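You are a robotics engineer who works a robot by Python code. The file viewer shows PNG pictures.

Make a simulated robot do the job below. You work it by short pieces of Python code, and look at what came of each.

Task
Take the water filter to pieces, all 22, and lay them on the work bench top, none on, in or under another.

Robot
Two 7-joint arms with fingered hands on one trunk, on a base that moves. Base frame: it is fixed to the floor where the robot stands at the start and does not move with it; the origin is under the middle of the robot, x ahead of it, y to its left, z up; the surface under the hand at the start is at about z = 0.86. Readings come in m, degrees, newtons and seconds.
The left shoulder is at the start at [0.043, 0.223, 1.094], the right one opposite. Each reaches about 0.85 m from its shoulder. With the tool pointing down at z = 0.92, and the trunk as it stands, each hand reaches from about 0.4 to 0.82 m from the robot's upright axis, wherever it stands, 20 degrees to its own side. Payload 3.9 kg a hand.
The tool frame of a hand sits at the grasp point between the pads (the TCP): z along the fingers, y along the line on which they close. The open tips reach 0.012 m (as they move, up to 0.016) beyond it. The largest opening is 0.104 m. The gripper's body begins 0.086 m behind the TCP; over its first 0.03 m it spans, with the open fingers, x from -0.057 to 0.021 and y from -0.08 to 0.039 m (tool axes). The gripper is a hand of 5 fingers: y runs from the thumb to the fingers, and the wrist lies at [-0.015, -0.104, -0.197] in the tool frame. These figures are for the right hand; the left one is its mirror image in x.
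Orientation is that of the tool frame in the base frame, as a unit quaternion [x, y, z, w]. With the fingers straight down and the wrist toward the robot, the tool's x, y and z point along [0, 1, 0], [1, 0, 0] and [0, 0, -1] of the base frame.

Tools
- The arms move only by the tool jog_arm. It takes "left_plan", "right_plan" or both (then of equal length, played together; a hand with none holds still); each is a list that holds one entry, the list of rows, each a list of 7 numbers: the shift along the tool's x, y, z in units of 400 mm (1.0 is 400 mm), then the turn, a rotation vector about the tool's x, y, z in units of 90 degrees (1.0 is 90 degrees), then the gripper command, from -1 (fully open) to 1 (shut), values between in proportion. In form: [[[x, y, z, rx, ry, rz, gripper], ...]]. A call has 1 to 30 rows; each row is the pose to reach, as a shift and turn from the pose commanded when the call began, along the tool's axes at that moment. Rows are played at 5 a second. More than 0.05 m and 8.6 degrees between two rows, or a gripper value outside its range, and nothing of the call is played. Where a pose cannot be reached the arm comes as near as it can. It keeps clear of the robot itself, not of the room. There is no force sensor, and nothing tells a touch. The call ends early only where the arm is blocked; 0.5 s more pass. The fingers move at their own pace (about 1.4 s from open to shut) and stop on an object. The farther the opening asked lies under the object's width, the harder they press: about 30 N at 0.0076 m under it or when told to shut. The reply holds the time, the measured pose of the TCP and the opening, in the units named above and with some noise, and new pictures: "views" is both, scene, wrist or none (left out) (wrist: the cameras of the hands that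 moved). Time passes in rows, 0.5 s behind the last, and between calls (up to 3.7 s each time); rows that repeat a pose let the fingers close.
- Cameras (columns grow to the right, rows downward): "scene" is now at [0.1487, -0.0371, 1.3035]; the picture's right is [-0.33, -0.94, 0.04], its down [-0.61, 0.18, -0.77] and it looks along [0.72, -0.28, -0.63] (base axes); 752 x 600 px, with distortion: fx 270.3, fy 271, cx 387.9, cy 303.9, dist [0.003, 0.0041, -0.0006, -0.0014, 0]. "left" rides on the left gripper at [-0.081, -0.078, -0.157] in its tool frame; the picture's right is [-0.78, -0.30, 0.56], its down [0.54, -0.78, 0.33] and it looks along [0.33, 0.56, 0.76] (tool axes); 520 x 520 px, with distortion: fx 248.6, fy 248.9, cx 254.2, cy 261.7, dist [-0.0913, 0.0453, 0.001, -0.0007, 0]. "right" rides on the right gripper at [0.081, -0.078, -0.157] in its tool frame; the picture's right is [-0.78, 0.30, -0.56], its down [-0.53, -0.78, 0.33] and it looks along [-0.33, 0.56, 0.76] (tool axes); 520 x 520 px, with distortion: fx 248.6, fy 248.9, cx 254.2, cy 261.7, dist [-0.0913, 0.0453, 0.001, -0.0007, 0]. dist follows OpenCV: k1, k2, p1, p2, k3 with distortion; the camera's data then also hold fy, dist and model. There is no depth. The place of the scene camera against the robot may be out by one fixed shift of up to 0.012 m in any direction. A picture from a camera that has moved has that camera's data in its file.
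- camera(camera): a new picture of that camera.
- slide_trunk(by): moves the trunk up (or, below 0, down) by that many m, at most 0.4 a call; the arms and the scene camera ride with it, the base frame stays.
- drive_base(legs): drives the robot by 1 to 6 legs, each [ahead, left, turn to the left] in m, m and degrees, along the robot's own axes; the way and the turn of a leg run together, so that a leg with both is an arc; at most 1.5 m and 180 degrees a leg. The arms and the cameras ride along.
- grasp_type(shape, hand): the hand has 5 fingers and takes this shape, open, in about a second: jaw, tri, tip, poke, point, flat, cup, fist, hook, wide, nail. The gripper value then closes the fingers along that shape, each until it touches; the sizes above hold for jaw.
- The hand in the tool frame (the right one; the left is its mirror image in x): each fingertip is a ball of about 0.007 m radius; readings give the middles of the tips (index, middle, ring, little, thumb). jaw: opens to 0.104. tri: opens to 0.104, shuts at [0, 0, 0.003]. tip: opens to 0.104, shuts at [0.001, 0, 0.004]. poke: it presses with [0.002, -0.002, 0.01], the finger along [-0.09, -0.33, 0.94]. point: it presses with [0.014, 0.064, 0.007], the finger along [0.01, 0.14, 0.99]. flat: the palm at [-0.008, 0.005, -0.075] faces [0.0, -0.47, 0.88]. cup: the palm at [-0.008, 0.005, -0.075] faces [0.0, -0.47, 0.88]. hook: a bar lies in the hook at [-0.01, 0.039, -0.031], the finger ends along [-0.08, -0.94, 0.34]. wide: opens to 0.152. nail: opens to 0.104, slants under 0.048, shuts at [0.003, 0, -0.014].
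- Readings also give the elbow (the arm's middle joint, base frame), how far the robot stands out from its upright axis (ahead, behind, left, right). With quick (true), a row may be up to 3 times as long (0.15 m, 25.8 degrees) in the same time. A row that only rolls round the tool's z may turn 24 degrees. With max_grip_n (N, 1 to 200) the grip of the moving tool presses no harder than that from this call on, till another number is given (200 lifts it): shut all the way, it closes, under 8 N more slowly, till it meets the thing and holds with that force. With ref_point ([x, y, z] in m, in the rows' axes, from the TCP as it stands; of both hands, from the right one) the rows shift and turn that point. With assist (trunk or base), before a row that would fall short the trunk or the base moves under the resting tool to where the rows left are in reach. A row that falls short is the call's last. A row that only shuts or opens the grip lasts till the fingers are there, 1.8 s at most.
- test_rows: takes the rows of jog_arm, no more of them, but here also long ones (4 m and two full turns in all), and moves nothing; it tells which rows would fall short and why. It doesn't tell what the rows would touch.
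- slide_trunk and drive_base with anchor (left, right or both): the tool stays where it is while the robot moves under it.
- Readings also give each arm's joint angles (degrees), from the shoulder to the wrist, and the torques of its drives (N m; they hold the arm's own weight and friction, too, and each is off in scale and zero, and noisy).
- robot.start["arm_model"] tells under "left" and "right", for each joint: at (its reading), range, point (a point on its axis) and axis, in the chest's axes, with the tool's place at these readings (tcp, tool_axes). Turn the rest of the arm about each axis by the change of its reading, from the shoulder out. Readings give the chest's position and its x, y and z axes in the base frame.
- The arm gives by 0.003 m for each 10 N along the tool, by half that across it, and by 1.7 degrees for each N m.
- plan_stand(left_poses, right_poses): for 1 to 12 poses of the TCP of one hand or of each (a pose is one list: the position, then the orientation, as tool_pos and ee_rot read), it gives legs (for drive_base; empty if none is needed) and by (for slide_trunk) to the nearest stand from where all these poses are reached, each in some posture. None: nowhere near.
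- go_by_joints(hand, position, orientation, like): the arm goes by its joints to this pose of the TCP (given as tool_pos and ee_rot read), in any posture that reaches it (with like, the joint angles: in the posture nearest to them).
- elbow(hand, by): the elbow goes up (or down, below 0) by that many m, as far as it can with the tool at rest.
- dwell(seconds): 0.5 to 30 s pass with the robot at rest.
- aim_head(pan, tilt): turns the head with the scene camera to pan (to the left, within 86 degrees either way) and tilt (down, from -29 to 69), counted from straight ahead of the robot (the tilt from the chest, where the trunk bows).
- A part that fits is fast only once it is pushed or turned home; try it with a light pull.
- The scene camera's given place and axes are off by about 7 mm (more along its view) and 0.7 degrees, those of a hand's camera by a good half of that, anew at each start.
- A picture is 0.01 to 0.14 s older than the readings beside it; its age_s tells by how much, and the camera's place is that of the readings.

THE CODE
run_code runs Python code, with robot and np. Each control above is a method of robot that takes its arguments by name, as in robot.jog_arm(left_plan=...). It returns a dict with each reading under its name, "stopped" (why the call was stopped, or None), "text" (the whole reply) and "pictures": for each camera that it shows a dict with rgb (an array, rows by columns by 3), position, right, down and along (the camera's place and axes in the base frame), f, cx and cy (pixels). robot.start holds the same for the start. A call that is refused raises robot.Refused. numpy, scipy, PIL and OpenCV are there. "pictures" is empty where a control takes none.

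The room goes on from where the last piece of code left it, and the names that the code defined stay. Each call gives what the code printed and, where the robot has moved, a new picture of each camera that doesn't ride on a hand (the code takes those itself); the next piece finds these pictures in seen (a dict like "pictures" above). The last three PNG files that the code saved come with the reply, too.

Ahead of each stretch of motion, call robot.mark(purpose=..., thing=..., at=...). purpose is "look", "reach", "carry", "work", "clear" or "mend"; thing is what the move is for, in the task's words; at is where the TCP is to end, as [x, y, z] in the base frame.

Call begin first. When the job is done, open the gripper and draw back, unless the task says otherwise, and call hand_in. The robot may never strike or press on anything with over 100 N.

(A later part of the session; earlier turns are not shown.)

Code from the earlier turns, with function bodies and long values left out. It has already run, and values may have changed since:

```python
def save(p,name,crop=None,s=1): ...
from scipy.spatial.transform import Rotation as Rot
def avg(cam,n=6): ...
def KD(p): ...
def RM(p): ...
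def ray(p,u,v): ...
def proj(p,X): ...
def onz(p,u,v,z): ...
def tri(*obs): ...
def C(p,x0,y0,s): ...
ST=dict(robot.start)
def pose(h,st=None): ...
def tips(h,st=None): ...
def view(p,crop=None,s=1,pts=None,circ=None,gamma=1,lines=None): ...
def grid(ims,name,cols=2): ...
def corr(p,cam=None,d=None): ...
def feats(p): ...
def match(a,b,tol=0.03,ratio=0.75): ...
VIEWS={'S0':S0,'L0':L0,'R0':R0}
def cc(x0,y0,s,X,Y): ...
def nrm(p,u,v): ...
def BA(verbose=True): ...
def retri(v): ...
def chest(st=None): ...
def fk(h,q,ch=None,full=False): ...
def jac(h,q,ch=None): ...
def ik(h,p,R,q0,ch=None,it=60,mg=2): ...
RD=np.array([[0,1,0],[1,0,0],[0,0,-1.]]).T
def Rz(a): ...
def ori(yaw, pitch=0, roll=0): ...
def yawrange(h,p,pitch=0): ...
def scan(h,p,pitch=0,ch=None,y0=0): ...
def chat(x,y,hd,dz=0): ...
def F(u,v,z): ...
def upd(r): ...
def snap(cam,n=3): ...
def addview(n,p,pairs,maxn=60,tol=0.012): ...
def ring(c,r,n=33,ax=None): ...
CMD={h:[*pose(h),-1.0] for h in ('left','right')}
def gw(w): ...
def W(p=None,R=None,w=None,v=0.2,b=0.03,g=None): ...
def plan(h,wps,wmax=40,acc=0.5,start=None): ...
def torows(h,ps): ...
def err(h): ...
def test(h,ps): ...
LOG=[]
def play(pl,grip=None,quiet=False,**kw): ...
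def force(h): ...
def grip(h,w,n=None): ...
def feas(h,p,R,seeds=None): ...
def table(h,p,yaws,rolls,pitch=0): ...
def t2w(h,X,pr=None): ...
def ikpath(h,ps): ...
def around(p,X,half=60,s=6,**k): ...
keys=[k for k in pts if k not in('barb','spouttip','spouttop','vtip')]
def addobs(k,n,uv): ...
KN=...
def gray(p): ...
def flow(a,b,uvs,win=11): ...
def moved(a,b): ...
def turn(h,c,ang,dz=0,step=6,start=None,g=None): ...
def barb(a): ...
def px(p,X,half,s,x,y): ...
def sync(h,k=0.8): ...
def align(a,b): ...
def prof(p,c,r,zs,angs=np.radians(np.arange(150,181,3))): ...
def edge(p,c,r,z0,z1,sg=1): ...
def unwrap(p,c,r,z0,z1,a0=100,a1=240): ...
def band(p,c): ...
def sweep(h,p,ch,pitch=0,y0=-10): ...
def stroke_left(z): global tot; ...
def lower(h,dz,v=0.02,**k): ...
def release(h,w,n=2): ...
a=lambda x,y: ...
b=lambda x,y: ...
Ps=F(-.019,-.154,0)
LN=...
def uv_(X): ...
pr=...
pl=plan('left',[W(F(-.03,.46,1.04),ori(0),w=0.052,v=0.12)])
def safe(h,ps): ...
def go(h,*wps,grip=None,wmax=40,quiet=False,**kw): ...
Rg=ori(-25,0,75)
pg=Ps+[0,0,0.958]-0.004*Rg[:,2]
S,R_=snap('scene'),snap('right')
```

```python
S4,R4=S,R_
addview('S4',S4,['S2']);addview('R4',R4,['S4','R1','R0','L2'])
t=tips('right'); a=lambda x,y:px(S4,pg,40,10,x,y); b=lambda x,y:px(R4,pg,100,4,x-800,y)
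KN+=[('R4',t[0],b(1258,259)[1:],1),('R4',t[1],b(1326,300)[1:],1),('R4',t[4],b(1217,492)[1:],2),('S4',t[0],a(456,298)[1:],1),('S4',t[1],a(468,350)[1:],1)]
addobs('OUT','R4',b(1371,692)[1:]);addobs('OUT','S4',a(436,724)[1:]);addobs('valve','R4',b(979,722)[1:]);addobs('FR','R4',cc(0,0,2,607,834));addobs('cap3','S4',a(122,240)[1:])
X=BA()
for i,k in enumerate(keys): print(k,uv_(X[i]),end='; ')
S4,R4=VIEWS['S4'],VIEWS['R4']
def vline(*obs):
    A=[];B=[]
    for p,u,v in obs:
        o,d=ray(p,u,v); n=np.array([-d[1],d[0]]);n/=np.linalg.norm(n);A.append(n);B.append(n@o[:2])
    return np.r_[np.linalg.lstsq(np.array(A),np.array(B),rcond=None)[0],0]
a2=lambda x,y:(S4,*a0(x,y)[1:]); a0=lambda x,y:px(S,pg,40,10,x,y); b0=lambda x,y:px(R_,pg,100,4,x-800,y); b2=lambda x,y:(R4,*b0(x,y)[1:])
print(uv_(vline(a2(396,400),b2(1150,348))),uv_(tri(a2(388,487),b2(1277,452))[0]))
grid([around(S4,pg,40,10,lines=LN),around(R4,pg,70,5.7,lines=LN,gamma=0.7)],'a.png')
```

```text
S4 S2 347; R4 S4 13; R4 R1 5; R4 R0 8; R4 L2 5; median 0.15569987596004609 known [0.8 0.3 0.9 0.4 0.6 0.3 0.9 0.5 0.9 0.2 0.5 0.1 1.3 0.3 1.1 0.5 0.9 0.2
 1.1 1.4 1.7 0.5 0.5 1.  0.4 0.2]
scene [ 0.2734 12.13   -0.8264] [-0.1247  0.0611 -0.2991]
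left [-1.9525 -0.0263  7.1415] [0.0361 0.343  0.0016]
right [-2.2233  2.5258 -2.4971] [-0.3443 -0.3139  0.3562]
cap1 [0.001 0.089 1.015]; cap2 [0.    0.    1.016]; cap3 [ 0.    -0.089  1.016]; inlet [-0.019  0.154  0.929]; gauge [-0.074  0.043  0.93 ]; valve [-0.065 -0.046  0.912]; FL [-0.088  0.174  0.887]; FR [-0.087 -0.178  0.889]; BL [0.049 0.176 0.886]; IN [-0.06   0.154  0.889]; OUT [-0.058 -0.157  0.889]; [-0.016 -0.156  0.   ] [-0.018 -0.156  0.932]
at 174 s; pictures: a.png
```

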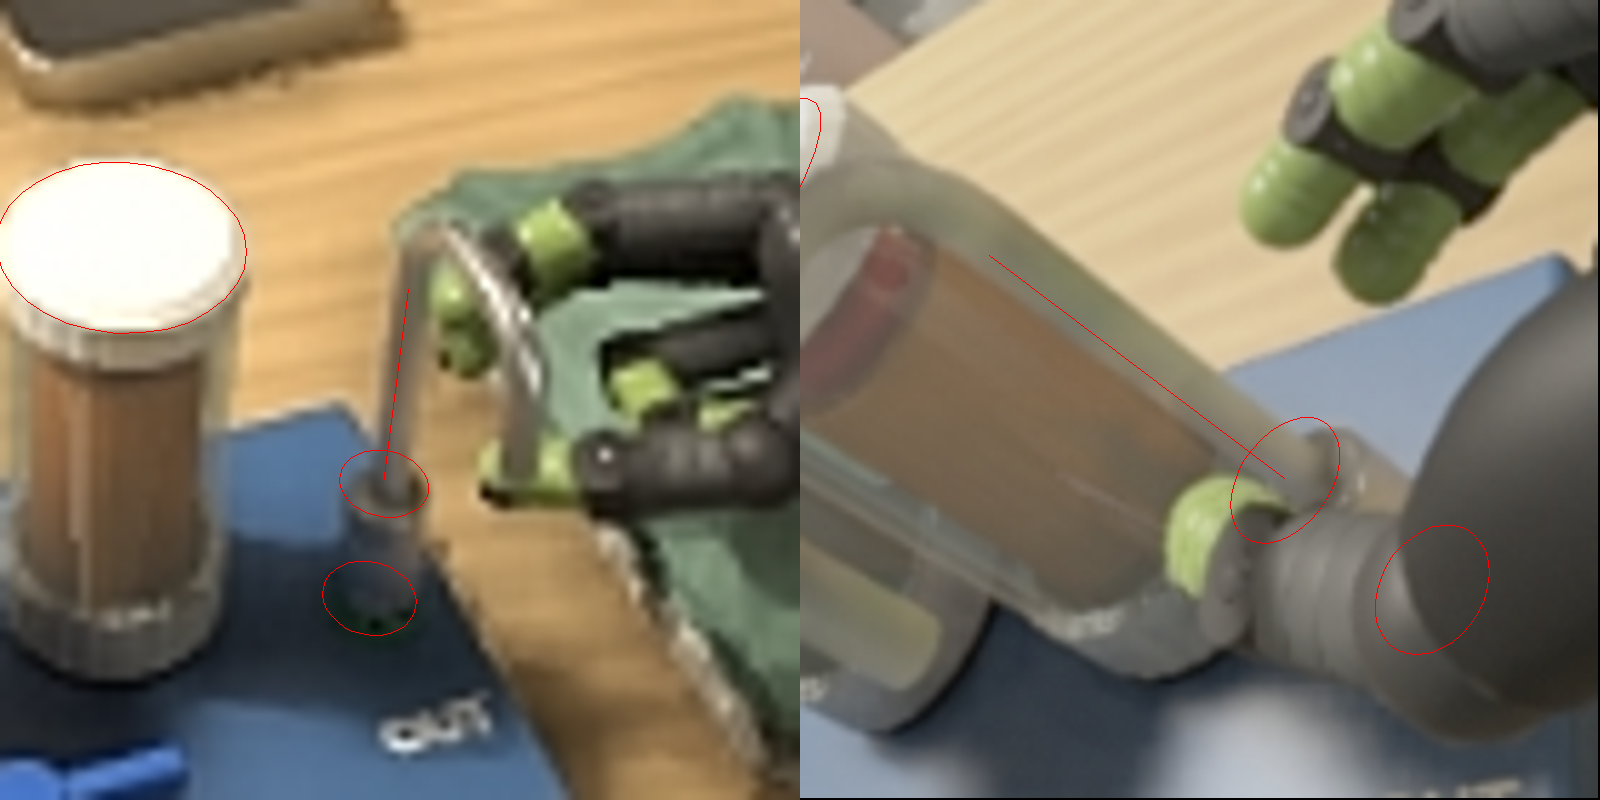

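```python
sync('right',0.8)
Ps=F(-.017,-.156,0); pg=Ps+[0,0,0.958]-0.003*Rg[:,2]
go('right',W(pg,Rg,w=0.030,v=0.04))
grip('right',0.0,17); print(ST['right_fingertips'])
Sa=snap('scene')
robot.mark(purpose='work',thing='spout of the water filter',at=list(pg+[0,0,0.01]))
lower('right',-0.009); print(ST['right_fingertips'])
S,R_=snap('scene'),snap('right'); moved(Sa,S)
LN=[ring(Ps+[0,0,.932],.011),ring(Ps+[0,0,.893],.012),[Ps+[0,0,.932],Ps+[0,0,1.0]]]
grid([around(S,pg,40,10,lines=LN),around(R_,pg,100,4,lines=LN,gamma=0.8)],'a.png')
```

```text
t175.3 right n=4 pos [ 0.5222 -0.3563  0.9586] err mm [ 0.1  1.8 -0.2] deg [-0.5  0.   0.3] w 0.0297 F [ 4.7 -8.4 26.8 -2.8  4.   2.4]
t177.3 right n=1 pos [ 0.5217 -0.3555  0.9575] err mm [-0.4  2.6 -1.3] deg [-0.4  0.2  0.2] w 0.004 F [ 1.1 -9.7 27.2 -3.   4.2  2.2]
[[0.0094, 0.0072, 0.0039], [-0.0084, 0.0088, 0.0036], [-0.0251, -0.0072, -0.0608], [-0.036, -0.008, -0.0657], [0.0002, -0.0093, 0.002]]
t179.2 right n=3 pos [ 0.5224 -0.3567  0.9659] err mm [ 0.3  1.4 -1.9] deg [-0.5  0.   0.3] w 0.0032 F [  9.9 -10.5  27.1  -2.7   4.    3.4]
[[0.0078, 0.0057, 0.0041], [-0.0078, 0.0076, 0.0026], [-0.0252, -0.0037, -0.0655], [-0.0362, -0.0042, -0.0714], [-0.0023, -0.0095, 0.0013]]
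cap1 [-0.18  0.02] cap3 [-0.2  -0.01] gauge [-0.21 -0.02] FL [-0.16 -0.05] label1 [-0.67  0.05] OUT [-0.16 -0.04] inlet [3.79 1.25] tray [-0.11  0.01] basket [-0.2 -0.1]
at 179 s; pictures: scene, a.png
```

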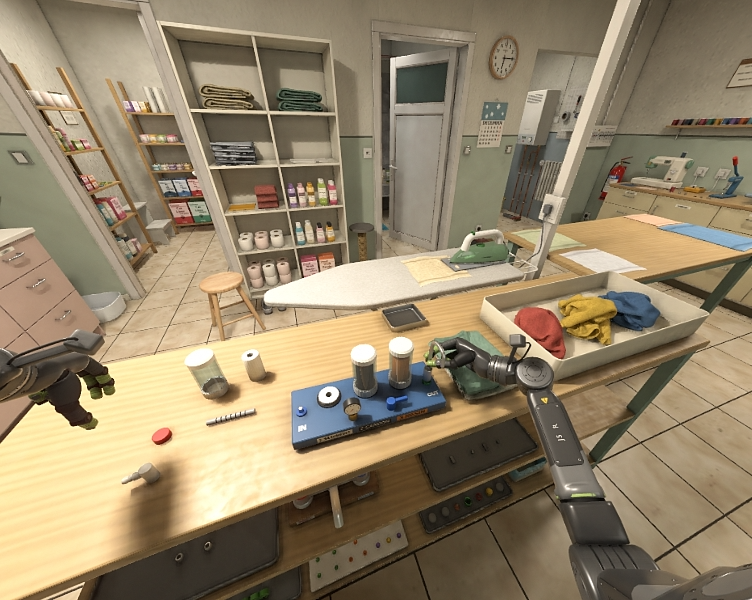

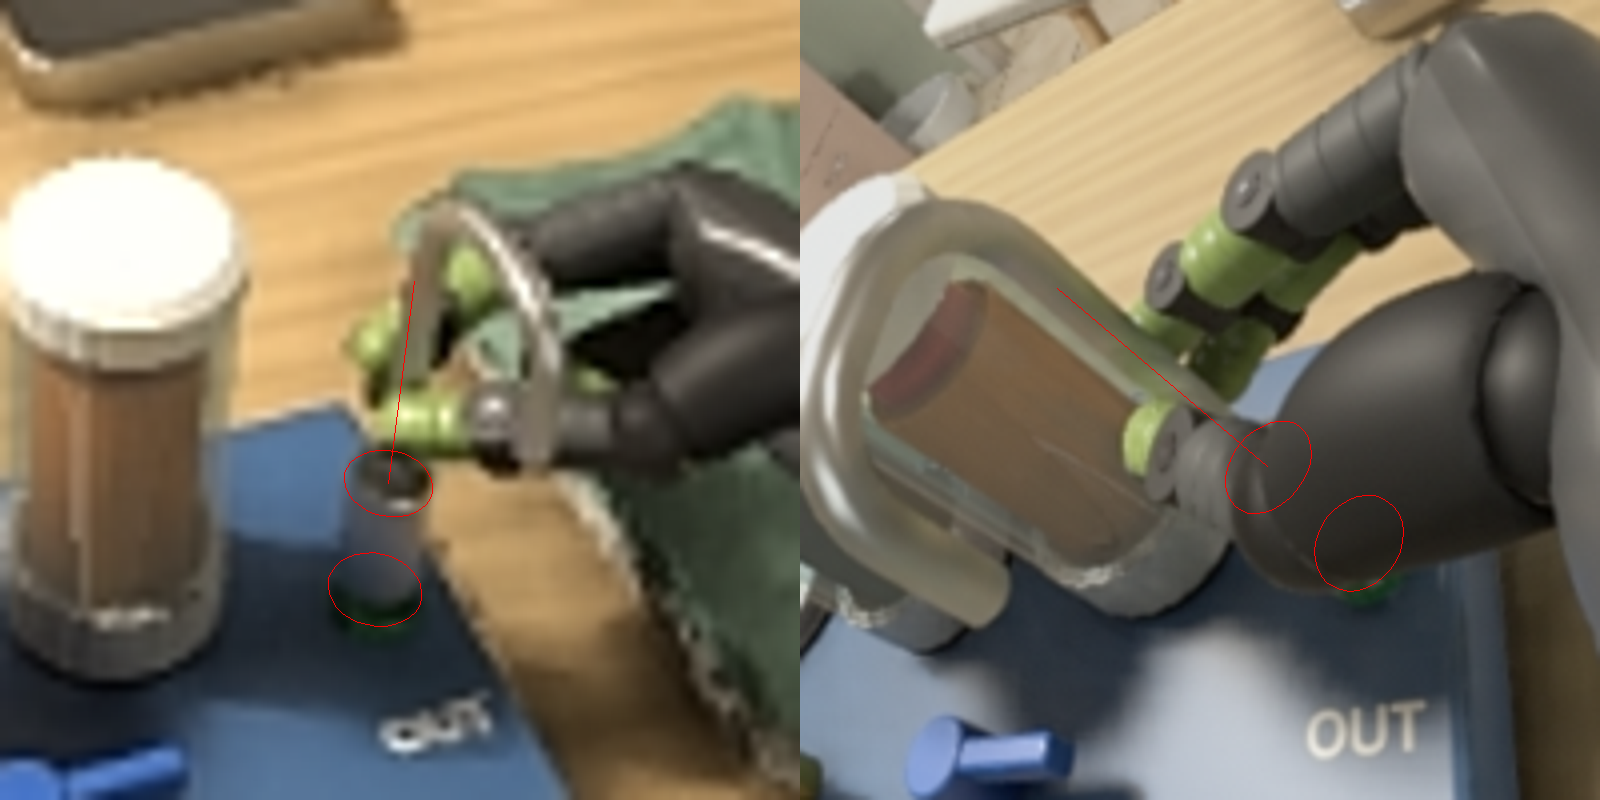

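```python
robot.mark(purpose='carry',thing='spout of the water filter',at=list(F(.135,.11,.878)))
p=CMD['right'][0]
go('right',W(p+[0,0,0.025],v=0.04,b=0.01),W(p+[0,0,0.06],v=0.08),grip=15); print(ST['right_fingertips'])
S,R_=snap('scene'),snap('right'); p,R=pose('right')
grid([around(S,p-[0,0,.02],50,8),around(R_,p,130,3.07,gamma=0.8)],'a.png')
```

```text
t181.5 right n=6 pos [ 0.5232 -0.3564  1.0285] err mm [1.1 1.7 0.7] deg [-0.5  0.   0.3] w 0.0029 F [  7.7 -11.   31.4  -3.4   5.1   3.4]
[[0.0081, 0.0065, 0.0036], [-0.0077, 0.0086, 0.004], [-0.0252, -0.0037, -0.0655], [-0.0362, -0.0042, -0.0714], [-0.0014, -0.0111, 0.0029]]
at 181 s; pictures: scene, a.png
```

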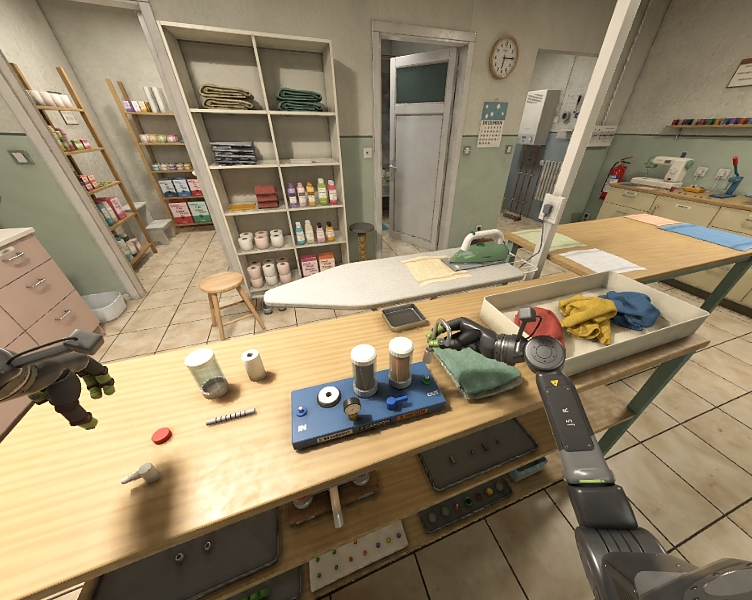

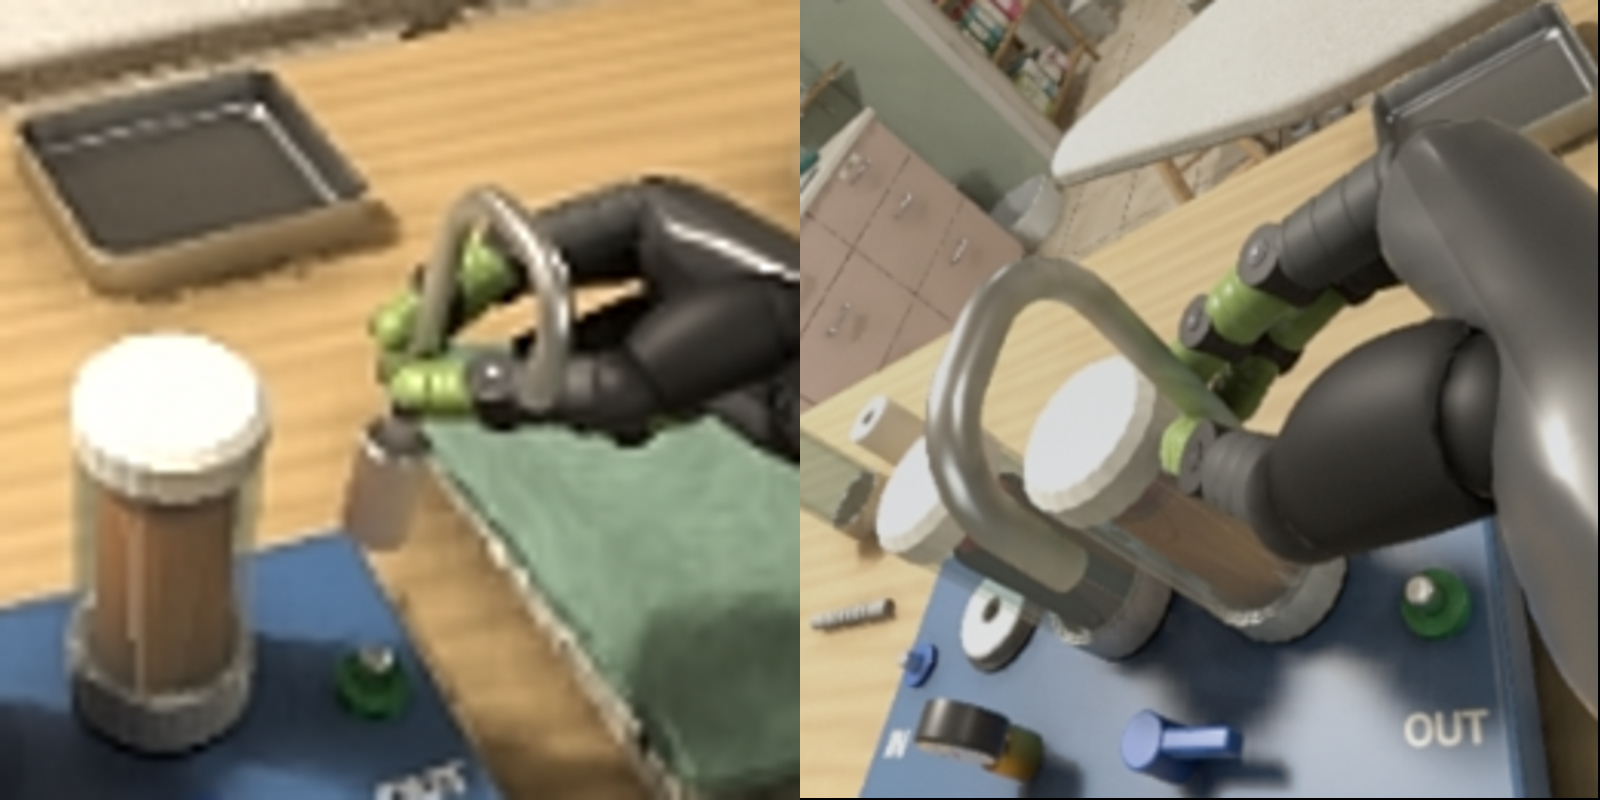

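```python
a=lambda x,y:px(S,p-[0,0,.02],50,8,x,y); b=lambda x,y:px(R_,p,130,3.07,x-800,y)
tip,e=tri(a(540,392),b(1064,574)); print(uv_(tip),e)
gs,e=tri(a(379,659),b(1420,589)); print('green stub',uv_(gs),e)
gr,e=tri(a(374,680),b(1434,602)); print('green ring',uv_(gr),e)
def planeN(cam,A,B):
    o,d1=ray(*A);_,d2=ray(*B); n=np.cross(d1,d2); return o,n/np.linalg.norm(n)
o1,n1=planeN(S,a(378,520),a(440,280)); o2,n2=planeN(R_,b(1100,305),b(1225,415))
ax=np.cross(n1,n2); ax/=np.linalg.norm(ax)*np.sign(ax[2]); c=np.linalg.solve(np.array([n1,n2,ax]),[n1@o1,n2@o2,ax@p])
hk=tip-c-((tip-c)@ax)*ax; print('axis',ax,'pt',R.T@(c-p),'hook',hk,np.linalg.norm(hk),(tip-c)@ax); hk/=np.linalg.norm(hk)
Bs=np.array([ax,hk,np.cross(ax,hk)]).T; Bt=R.T@Bs; ct=R.T@(c-p)
SP=np.array([ct+Bt@np.array(x) for x in ([-.062,0,0],[-.026,0,0],[.05,0,0],[.072,.027,0],[.036,.055,0])])
for yaw in (-13,0,10):
    Bw=np.array([Rz(yaw)[:,1],-Rz(yaw)[:,0],[0,0,1.]]).T; Rl=Bw@Bt.T
    print(yaw,np.linalg.det(Rl).round(2),Rl[:,2],Rl[:,1],(SP@Rl.T)[:,2],(np.array(ST['right_fingertips'])@Rl.T)[:,2]-.0075)
    for T in (F(.135,.11,.877),F(.125,.11,.877)):
        ps=plan('right',[W(F(-.02,-.13,1.10),ori(-20,0,45),b=0.05),W(F(.07,.07,1.10),Rl,b=0.06),W(T+[0,0,.1],b=0.04),W(T,v=0.08)])
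        print(ikpath('right',ps),test('right',ps)[:150].split('\n')[0])
```

```text
[-0.076 -0.162  1.064] [0.0012, 0.0012]
green stub [-0.018 -0.157  0.904] [0.0002, 0.0002]
green ring [-0.018 -0.156  0.893] [0.0005, 0.0005]
axis [-0.0727 -0.0574  0.9957] pt [-0.0005  0.0005 -0.0013] hook [-0.0554  0.0117 -0.0034] 0.05674680970917767 0.038638742288815316
-13 1.0 [ 0.1152 -0.3802 -0.9177] [ 0.9398 -0.2574  0.2246] [0.0014 0.0014 0.0014 0.0014 0.0014] [-0.012  -0.0067  0.06    0.0689 -0.0122]
(np.float64(0.0002), array([  70.,   -6.,  -88.,   40., -162.,   68., -113.])) every row is in reach
(np.float64(0.0001), array([  69.,   -4.,  -89.,   45., -162.,   71., -112.])) every row is in reach
0 1.0 [ 0.1978 -0.3445 -0.9177] [ 0.9736 -0.0394  0.2246] [0.0014 0.0014 0.0014 0.0014 0.0014] [-0.012  -0.0067  0.06    0.0689 -0.0122]
(np.float64(0.0002), array([  69.,    2.,  -89.,   53., -162.,   62., -119.])) every row is in reach
(np.float64(0.0002), array([  69.,    4.,  -90.,   56., -162.,   64., -118.])) every row is in reach
10 1.0 [ 0.2546 -0.305  -0.9177] [0.9657 0.1303 0.2246] [0.0014 0.0014 0.0014 0.0014 0.0014] [-0.012  -0.0067  0.06    0.0689 -0.0122]
(np.float64(0.0), array([  68.,    7.,  -87.,   58., -162.,   55., -127.])) every row is in reach
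(np.float64(0.0), array([  68.,    9.,  -89.,   62., -162.,   56., -125.])) every row is in reach
at 181 s; pictures: scene
```

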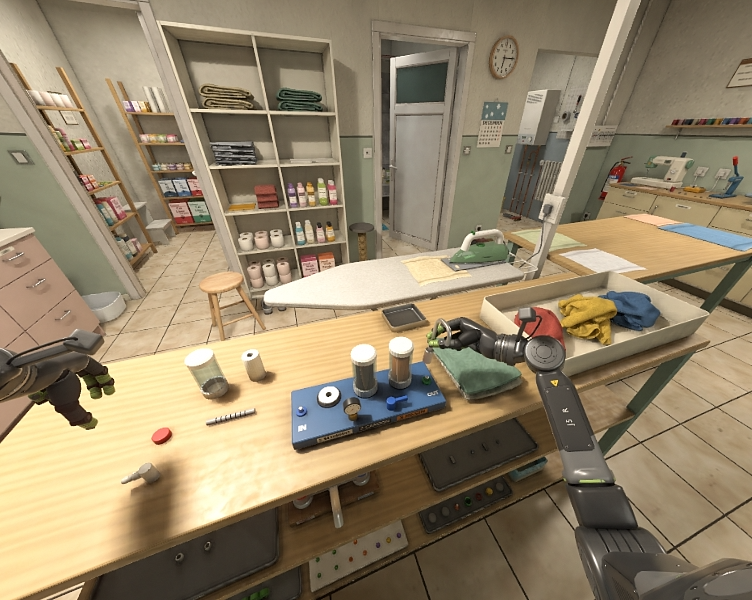

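```python
sync('right',0.6)
yaw=-2; Bw=np.array([Rz(yaw)[:,1],-Rz(yaw)[:,0],[0,0,1.]]).T; Rl=Bw@Bt.T; T=F(.138,.112,.875)
go('right',W(F(-.02,-.14,1.11),ori(-20,0,48),b=0.05),W(F(.06,.09,1.10),Rl,b=0.06),W(T+[0,0,.11],b=0.04),W(T+[0,0,.015],v=0.08),wmax=38)
S,R_=snap('scene'),snap('right'); p,R=pose('right'); print(ST['right_fingertips'],ST['right_elbow'])
LN=[p+SP@R.T]
grid([around(S,p,70,5.7,lines=LN),around(R_,p,130,3.07,gamma=0.8,lines=LN)],'a.png')
```

```text
t186.9 right n=22 pos [ 0.7355 -0.129   0.89  ] err mm [0.1 1.  0. ] deg [-0.1  0.   0.1] w 0.0035 F [-16.3  -8.1  49.7   2.5   2.4   2.4]
[[0.008, 0.0058, 0.0038], [-0.0097, 0.0068, 0.003], [-0.0252, -0.0037, -0.0655], [-0.0362, -0.0042, -0.0714], [-0.0014, -0.0111, 0.0029]] [0.3717, -0.253, 1.1452]
at 187 s; pictures: scene, a.png
```

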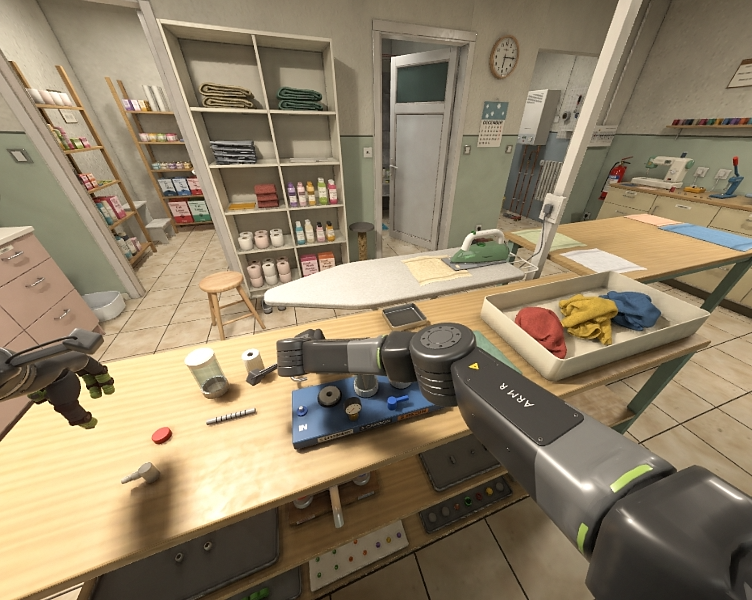

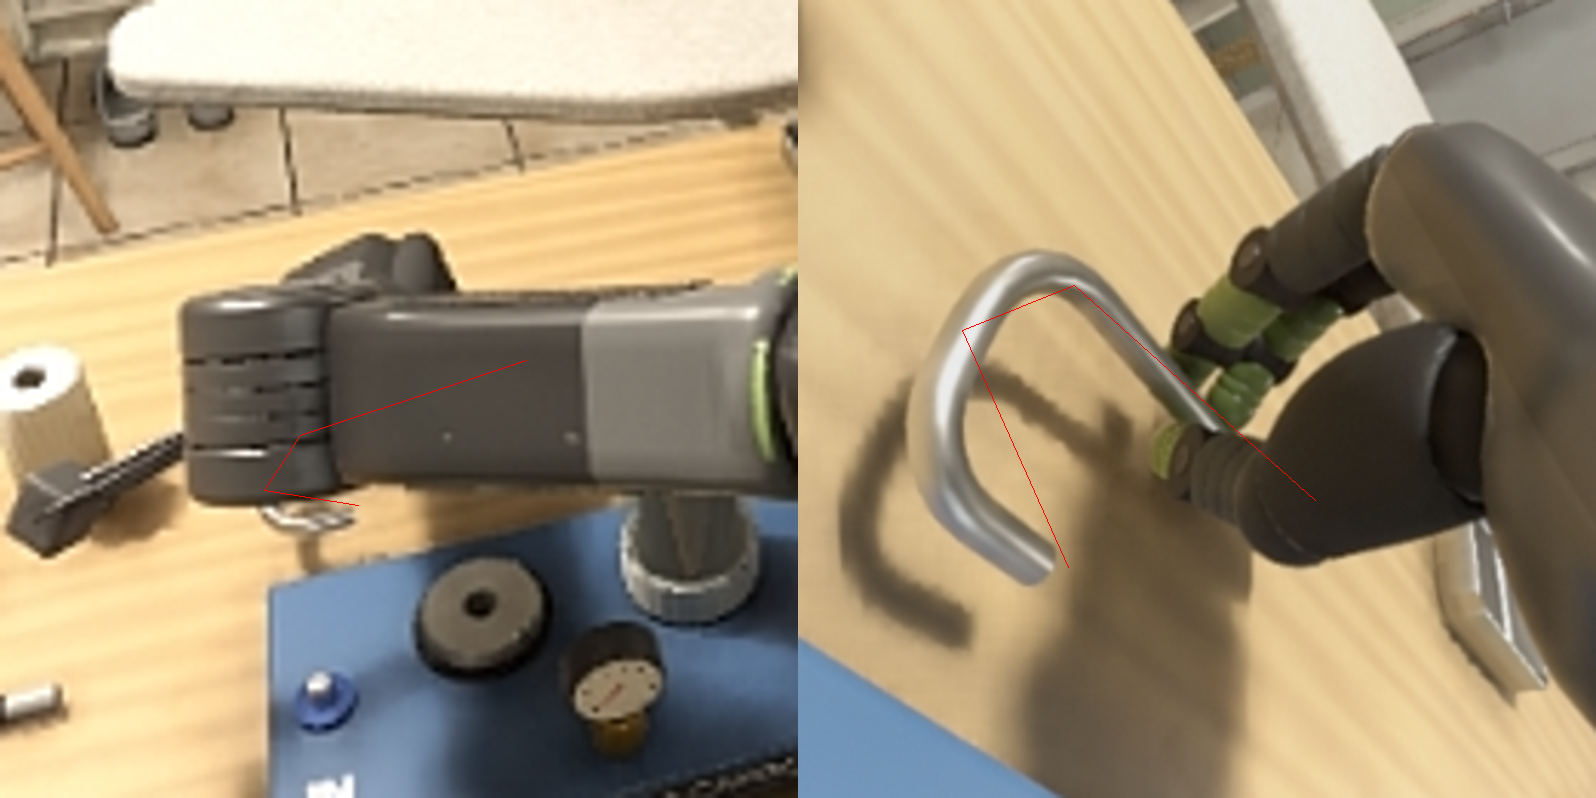

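```python
lower('right',0.015,v=0.03)
robot.mark(purpose='clear',thing='spout of the water filter',at=list(T+[0,0,0.1]))
play({'right':release('right',0.028,1)})
sync('right',0.5)
C2=F(0.001,0,0); C3=F(0.001,-.0892,0)
robot.mark(purpose='reach',thing='second housing of the water filter',at=list(C2+[0,0,1.008]))
p=CMD['right'][0]
go('right',W(p+[0,0,0.06],v=0.12,b=0.02),W(F(.08,.09,1.06),ori(-30,0,-8),w=0.06,b=0.06),W(C2+[0,0,1.075],ori(-95),w=0.078,b=0.03),W(C2+[0,0,1.038],ori(-100),v=0.07),wmax=42)
S,R_=snap('scene'),snap('right')
LN=[ring(C2+[0,0,1.0135],.029),ring(C2+[0,0,1.002],.029),ring(C2+[0,0,.914],.030)]
grid([around(S,C2+[0,0,1.],100,4,lines=LN),around(R_,C2+[0,0,1.],100,4,lines=LN)],'a.png')
p,R,g=CMD['right']; s0=(C2+[0,0,1.008],R,g)
print(test('right',[s0]+turn('right',C2,130,step=22,start=s0)+turn('right',C2,-335,step=22,start=(s0[0],Rz(130)@R,g))))
```

```text
t187.9 right n=3 pos [ 0.7339 -0.1283  0.8758] err mm [-1.5  1.7  0.8] deg [-0.1  0.   0.1] w 0.0034 F [-20.8  -9.3  49.6   3.    1.7   2.8]
t189.6 right n=1 pos [ 0.7343 -0.1301  0.8768] err mm [-1.1 -0.1  1.8] deg [-0.1  0.   0.1] w 0.0297 F [-14.6  -6.3  43.7   2.4   3.    2.1]
t193.5 right n=17 pos [ 0.5767 -0.2077  1.0371] err mm [ 0.2  0.  -0.9] deg [ 0.1 -0.  -0.3] w 0.0798 F [-18.8  -4.9  43.1   2.5  -4.2   2.6]
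right hand would fall short: row 22, 23 (row 22: joint 7 at its end (1 is at the shoulder); short by 0.001 m and 40.0 degrees; another posture of the arm reaches the last pose; with assist the robot looks for a place from which the rows are in reach)
right fingertips at the last pose, as now bent (base frame): [[0.595, -0.164, 1.003], [0.61, -0.174, 1.003], [0.592, -0.227, 1.062], [0.601, -0.234, 1.069], [0.549, -0.245, 1.004]]
at 193 s; pictures: scene, a.png
```

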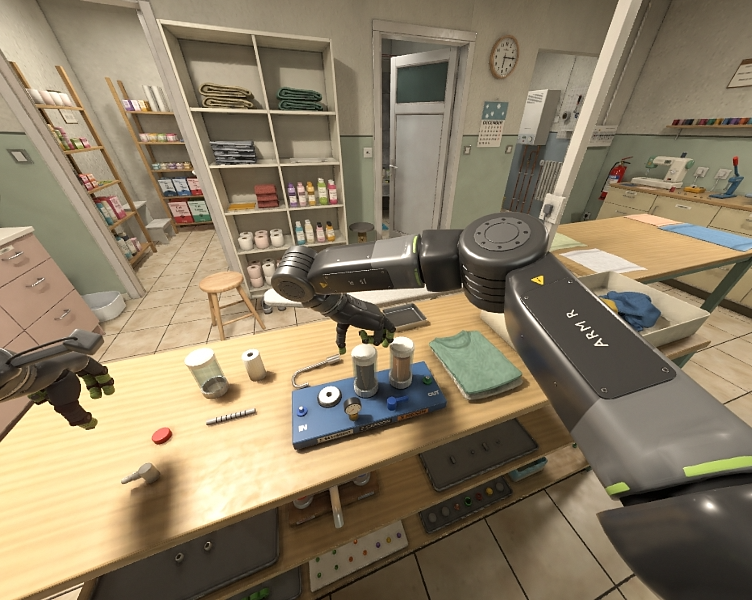

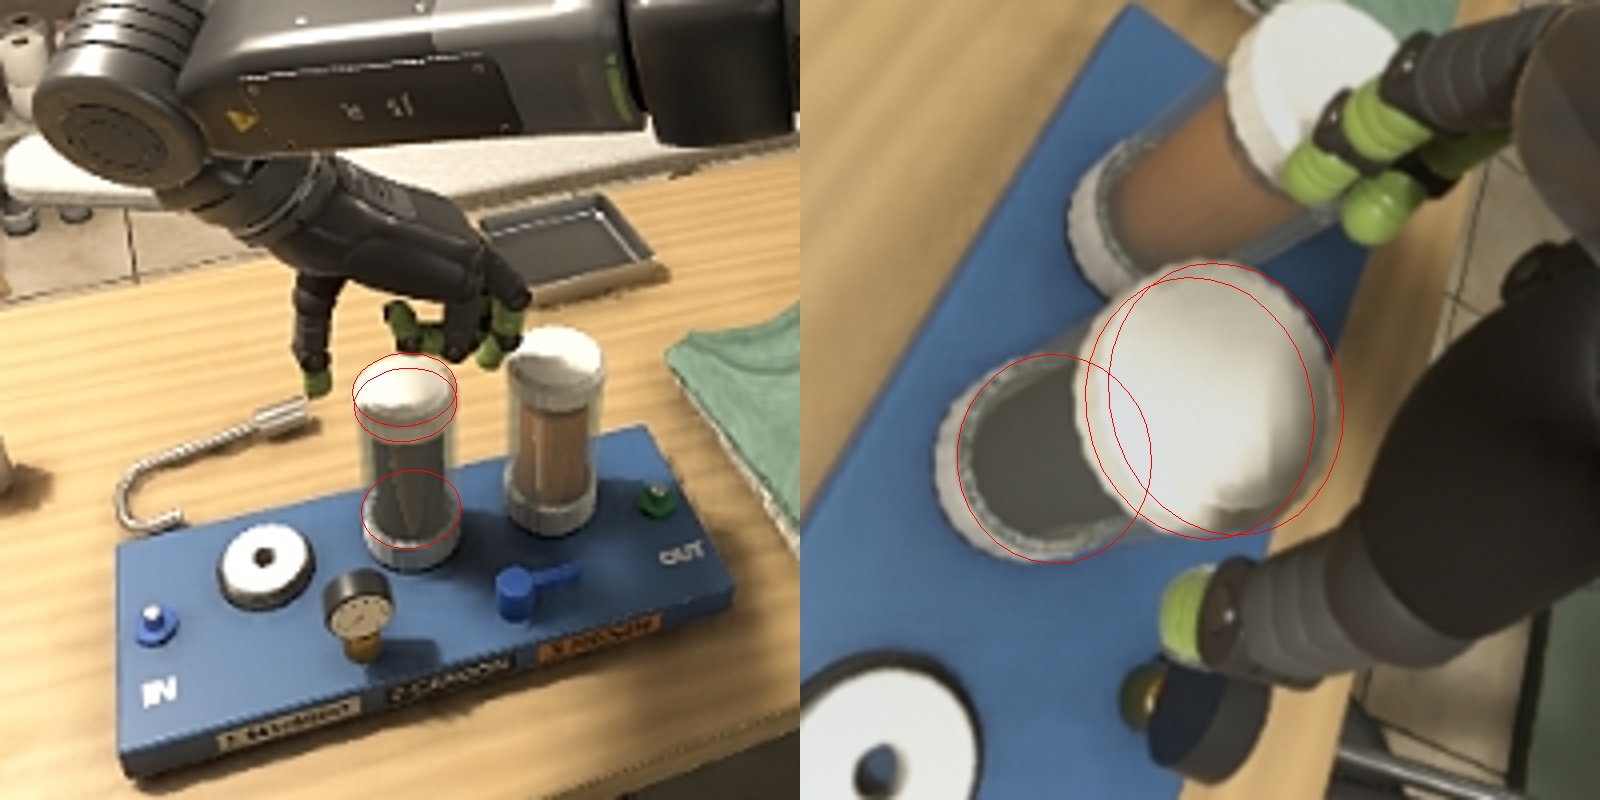

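```python
def yaw_of(R): return np.degrees(np.arctan2(R[1,1],R[0,1]))
def ramp(n):
    w=np.minimum(1,np.minimum(np.arange(1,n+1)/2.5,np.arange(n,0,-1)/2.5)); return np.cumsum(w)/w.sum()
def spin(c,y0,y1,z0,z1,g,step=15,hop=0,p0=None):
    n=int(np.ceil(abs(y1-y0)/step+1.6)); out=[]
    for t in ramp(n):
        hp=hop*np.clip(min(t,1-t)*abs(y1-y0)/50,0,1)
        xy=c[:2] if p0 is None else p0[:2]+(c[:2]-p0[:2])*min(1,2*t)
        out.append((np.r_[xy,z0+(z1-z0)*t+hp],ori(y0+(y1-y0)*t),g))
    return out
C2=F(0.002,0,0); sync('right',0.7)
p=CMD['right'][0]
ps=spin(C2,-100,-255,p[2],1.0125,gw(0.074),hop=0.008,p0=p)
play({'right':safe('right',ps)}); print(ST['right_joint angles'])
grip('right',0.0,22); print(ST['right_fingertips'])
Sa=snap('scene')
robot.mark(purpose='work',thing='second housing of the water filter',at=list(C2+[0,0,1.02]))
play({'right':safe('right',spin(C2,-255,28,1.0125,1.0142,1.0))}); print(ST['right_fingertips'],ST['right_joint angles'])
S,R_=snap('scene'),snap('right'); moved(Sa,S)
grid([around(S,C2+[0,0,.97],60,6.6,lines=LN),around(R_,C2+[0,0,1.],100,4,lines=LN)],'a.png')
```

```text
Traceback (most recent call last):
  File "code68", line 15, in <module>
    play({'right':safe('right',ps)}); print(ST['right_joint angles'])
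    ~~~~^^^^^^^^^^^^^^^^^^^^^^^^^^^^
  File "code11", line 50, in play
    r=upd(robot.jog_arm(**a,**kw)); LOG.append(r)
          ~~~~~~~~~~~~~^^^^^^^^^^
Refused: row 5 steps farther than a row can; nothing moved
at 193 s; pictures: scene
```

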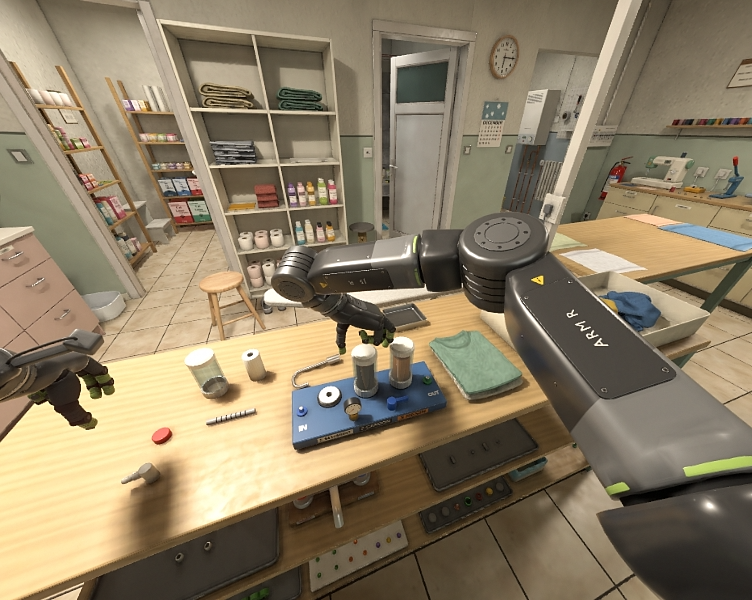

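```python
def spin(c,y0,y1,z0,z1,g,step=15,hop=0,p0=None,nmin=0):
    n=max(nmin,int(np.ceil(abs(y1-y0)/step+1.6))); out=[]
    for i,t in enumerate(ramp(n)):
        s=(i+1)/n; xy=c[:2] if p0 is None else p0[:2]+(c[:2]-p0[:2])*s
        out.append((np.r_[xy,z0+(z1-z0)*s+hop*(1-abs(2*s-1))],ori(y0+(y1-y0)*t),g))
    return out
p=CMD['right'][0]
ps=spin(C2,-100,-255,p[2],1.0125,gw(0.074),p0=p,nmin=15)
play({'right':safe('right',ps)}); print(ST['right_joint angles'])
grip('right',0.0,22); print(ST['right_fingertips'])
Sa=snap('scene')
robot.mark(purpose='work',thing='second housing of the water filter',at=list(C2+[0,0,1.02]))
play({'right':safe('right',spin(C2,-255,28,1.0125,1.0142,1.0))}); print(ST['right_fingertips'],ST['right_joint angles'])
S,R_=snap('scene'),snap('right'); moved(Sa,S)
grid([around(S,C2+[0,0,.97],60,6.6,lines=LN),around(R_,C2+[0,0,1.],100,4,lines=LN)],'a.png')
```

```text
t197.1 right n=15 pos [ 0.5768 -0.2066  1.0126] err mm [-0.6  1.4  0.1] deg [-0.   0.2  0.2] w 0.0728 F [-30.8   4.2  43.3  -5.4  -7.4  -2.9]
[99.2, 24.2, -118.4, 57.6, -30.9, 75.7, 82.8]
t198.6 right n=1 pos [ 0.5767 -0.2069  1.0124] err mm [-0.7  1.1 -0.1] deg [-0.   0.2  0.3] w 0.0508 F [-26.    3.9  43.1  -5.4  -6.3  -2.4]
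[[0.0095, 0.0323, 0.0035], [-0.009, 0.0319, 0.0041], [-0.0248, -0.0074, -0.0585], [-0.0362, -0.0084, -0.063], [-0.0006, -0.0353, 0.0035]]
Traceback (most recent call last):
  File "code69", line 14, in <module>
    play({'right':safe('right',spin(C2,-255,28,1.0125,1.0142,1.0))}); print(ST['right_fingertips'],ST['right_joint angles'])
                  ~~~~^^^^^^^^^^^^^^^^^^^^^^^^^^^^^^^^^^^^^^^^^^^^
  File "code60", line 4, in safe
    if not t.startswith('every row'): raise RuntimeError(t)
                                      ^^^^^^^^^^^^^^^^^^^^^
RuntimeError: right hand would fall short: row 14, 15, 16, 17, 18, 19, 20, 21 (row 14: joint 3, 7 at its end (1 is at the shoulder); short by 0.001 m and 97.0 degrees; another posture of the arm reaches the last pose; with assist the robot looks for a place from which the rows are in reach)
right fingertips at the last pose, as now bent (base frame): [[0.601, -0.184, 1.01], [0.609, -0.2, 1.01], [0.582, -0.232, 1.072], [0.587, -0.243, 1.077], [0.546, -0.224, 1.01]]
at 199 s; pictures: scene
```

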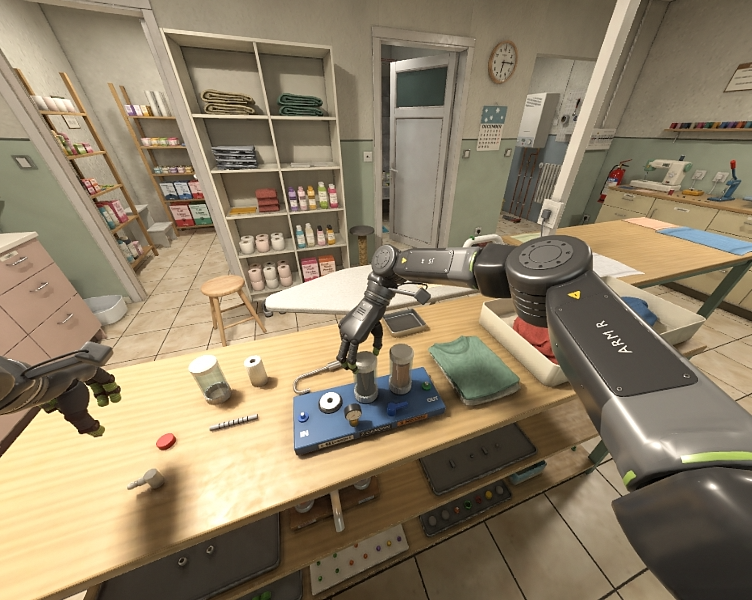

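```python
for r in LOG[-4:]: print(r['right_joint angles'],r['right_elbow'],[l for l in r['text'].split('\n') if 'allow' in l],r['trunk travel left (down, up)'])
for y1 in (-340,-320,-300,-100,-80,-60,-30,0,28):
    print(y1,test('right',spin(C2,-255,y1,1.0125,1.0142,1.0)).split('\n')[0][:140])
q=np.array(ST['right_joint angles'])
for y in range(-255,40,20):
    q,e=ik('right',C2+[0,0,1.013],ori(y),q); print(y,q.round(0),round(e,4))
```

```text
[76.7, 0.3, -104.9, 51.2, -150.2, 59.7, -110.4] [0.3708, -0.2443, 1.1467] ["right joints allow a turn about the tool's z of: [30.0, -40.0]"] [-0.344, 0.047]
[103.9, 10.9, -111.0, 72.6, -91.5, 108.1, -33.5] [0.3616, -0.3061, 1.2979] ["right joints allow a turn about the tool's z of: [210.0, -130.0]"] [-0.344, 0.047]
[99.2, 24.2, -118.4, 57.6, -30.9, 75.7, 82.8] [0.3354, -0.3794, 1.2891] ["right joints allow a turn about the tool's z of: [60.0, -270.0]"] [-0.344, 0.047]
[99.2, 24.2, -118.4, 57.5, -30.9, 75.8, 82.7] [0.331, -0.3782, 1.2856] ["right joints allow a turn about the tool's z of: [60.0, -270.0]"] [-0.362, 0.029]
-340 every row is in reach
-320 every row is in reach
-300 every row is in reach
-100 every row is in reach
-80 every row is in reach
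-60 right hand would fall short: row 14, 15 (row 14: joint 3, 7 at its end (1 is at the shoulder); short by 0.002 m and 99.0 degrees; another po
-30 right hand would fall short: row 14, 15, 16, 17 (row 14: joint 3, 7 at its end (1 is at the shoulder); short by 0.002 m and 96.0 degrees; an
0 right hand would fall short: row 14, 15, 16, 17, 18, 19 (row 14: joint 3, 7 at its end (1 is at the shoulder); short by 0.001 m and 96.0 deg
28 right hand would fall short: row 14, 15, 16, 17, 18, 19, 20, 21 (row 14: joint 3, 7 at its end (1 is at the shoulder); short by 0.001 m and 
-255 [  99.   24. -118.   57.  -31.   76.   82.] 0.0
-235 [  96.   16. -117.   43.  -33.   92.   65.] 0.0
-215 [  93.    7. -118.   30.  -38.  106.   46.] 0.0
-195 [  94.   -3. -140.   20.  -27.  113.   22.] 0.0002
-175 [  96.   -6. -145.   24.  -33.  113.    4.] 0.0007
-155 [ 100.   -6. -145.   34.  -42.  108.   -9.] 0.0
-135 [ 106.   -5. -145.   48.  -49.  100.  -21.] 0.0001
-115 [ 111.   -4. -145.   61.  -58.   90.  -31.] 0.0
-95 [ 116.   -2. -145.   74.  -67.   80.  -39.] 0.0
-75 [ 120.    1. -145.   85.  -78.   70.  -47.] 0.0001
-55 [ 123.    6. -145.   95.  -91.   60.  -54.] 0.0
-35 [ 124.   12. -145.  101. -104.   51.  -64.] 0.0
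-15 [ 124.   19. -145.  104. -114.   41.  -78.] 0.0
5 [ 123.   25. -145.  104. -114.   28. -100.] 0.0
25 [ 122.   29. -144.   99.  -87.   17. -147.] 0.0
at 199 s; pictures: scene
```

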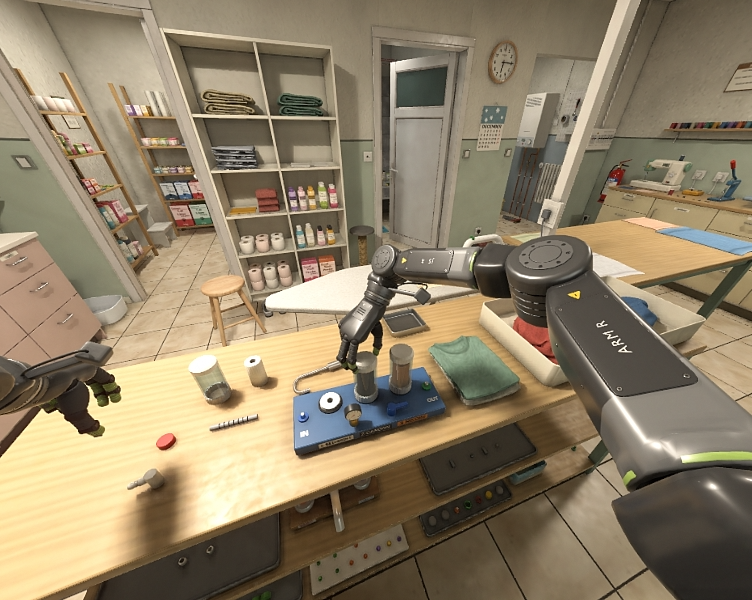

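```python
def torows(h,ps):
    p0,R0_,_=CMD[h]; out=[]; prev=np.zeros(3)
    for p,R,g in ps:
        rv=Rot.from_matrix(R0_.T@R).as_rotvec(); th=np.linalg.norm(rv)
        if th>1e-6: rv=min([rv*(1+k*2*np.pi/th) for k in (-2,-1,0,1)],key=lambda x:np.linalg.norm(x-prev))
        prev=rv; out.append([*map(float,R0_.T@(p-p0)/0.4),*map(float,rv/(np.pi/2)),float(g)])
    return out
for y1 in (0,15,28): print(y1,test('right',spin(C2,-255,y1,1.0125,1.0142,1.0)).split('\n')[0][:140])
play({'right':safe('right',spin(C2,-255,5,1.0125,1.0140,1.0))}); print(ST['right_fingertips'],ST['right_joint angles'],[l for l in ST['text'].split('\n') if 'allow' in l])
tot=260
S,R_=snap('scene'),snap('right'); moved(Sa,S)
grid([around(S,C2+[0,0,.97],60,6.6,lines=LN),around(R_,C2+[0,0,1.],100,4,lines=LN)],'a.png')
```

```text
0 every row is in reach
15 every row is in reach
28 every row is in reach
t203.0 right n=19 pos [ 0.5775 -0.2068  1.0143] err mm [0.1 1.2 0.3] deg [-0.1 -0.3  0.4] w 0.0459 F [-14.1  -2.2  45.3  -2.8   2.5   0.1]
[[0.0083, 0.0313, 0.0042], [-0.009, 0.0304, 0.0044], [-0.0254, -0.0034, -0.0659], [-0.0366, -0.0064, -0.0703], [0.0009, -0.0344, 0.0025]] [111.3, 36.2, -124.9, 104.1, -116.0, 43.5, -112.2] ["right joints allow a turn about the tool's z of: [320.0, -20.0]"]
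cap1 [  5.65 -32.65] cap3 [-7.42  6.41] gauge [ 0.06 -0.32] FL [ 0.   -0.25] label1 [-0.56 -0.09] OUT [ 0.12 -0.23] inlet [-0.28 -0.12] tray [-30.04  23.03] basket [ 0.31 -0.05]
at 203 s; pictures: scene, a.png
```

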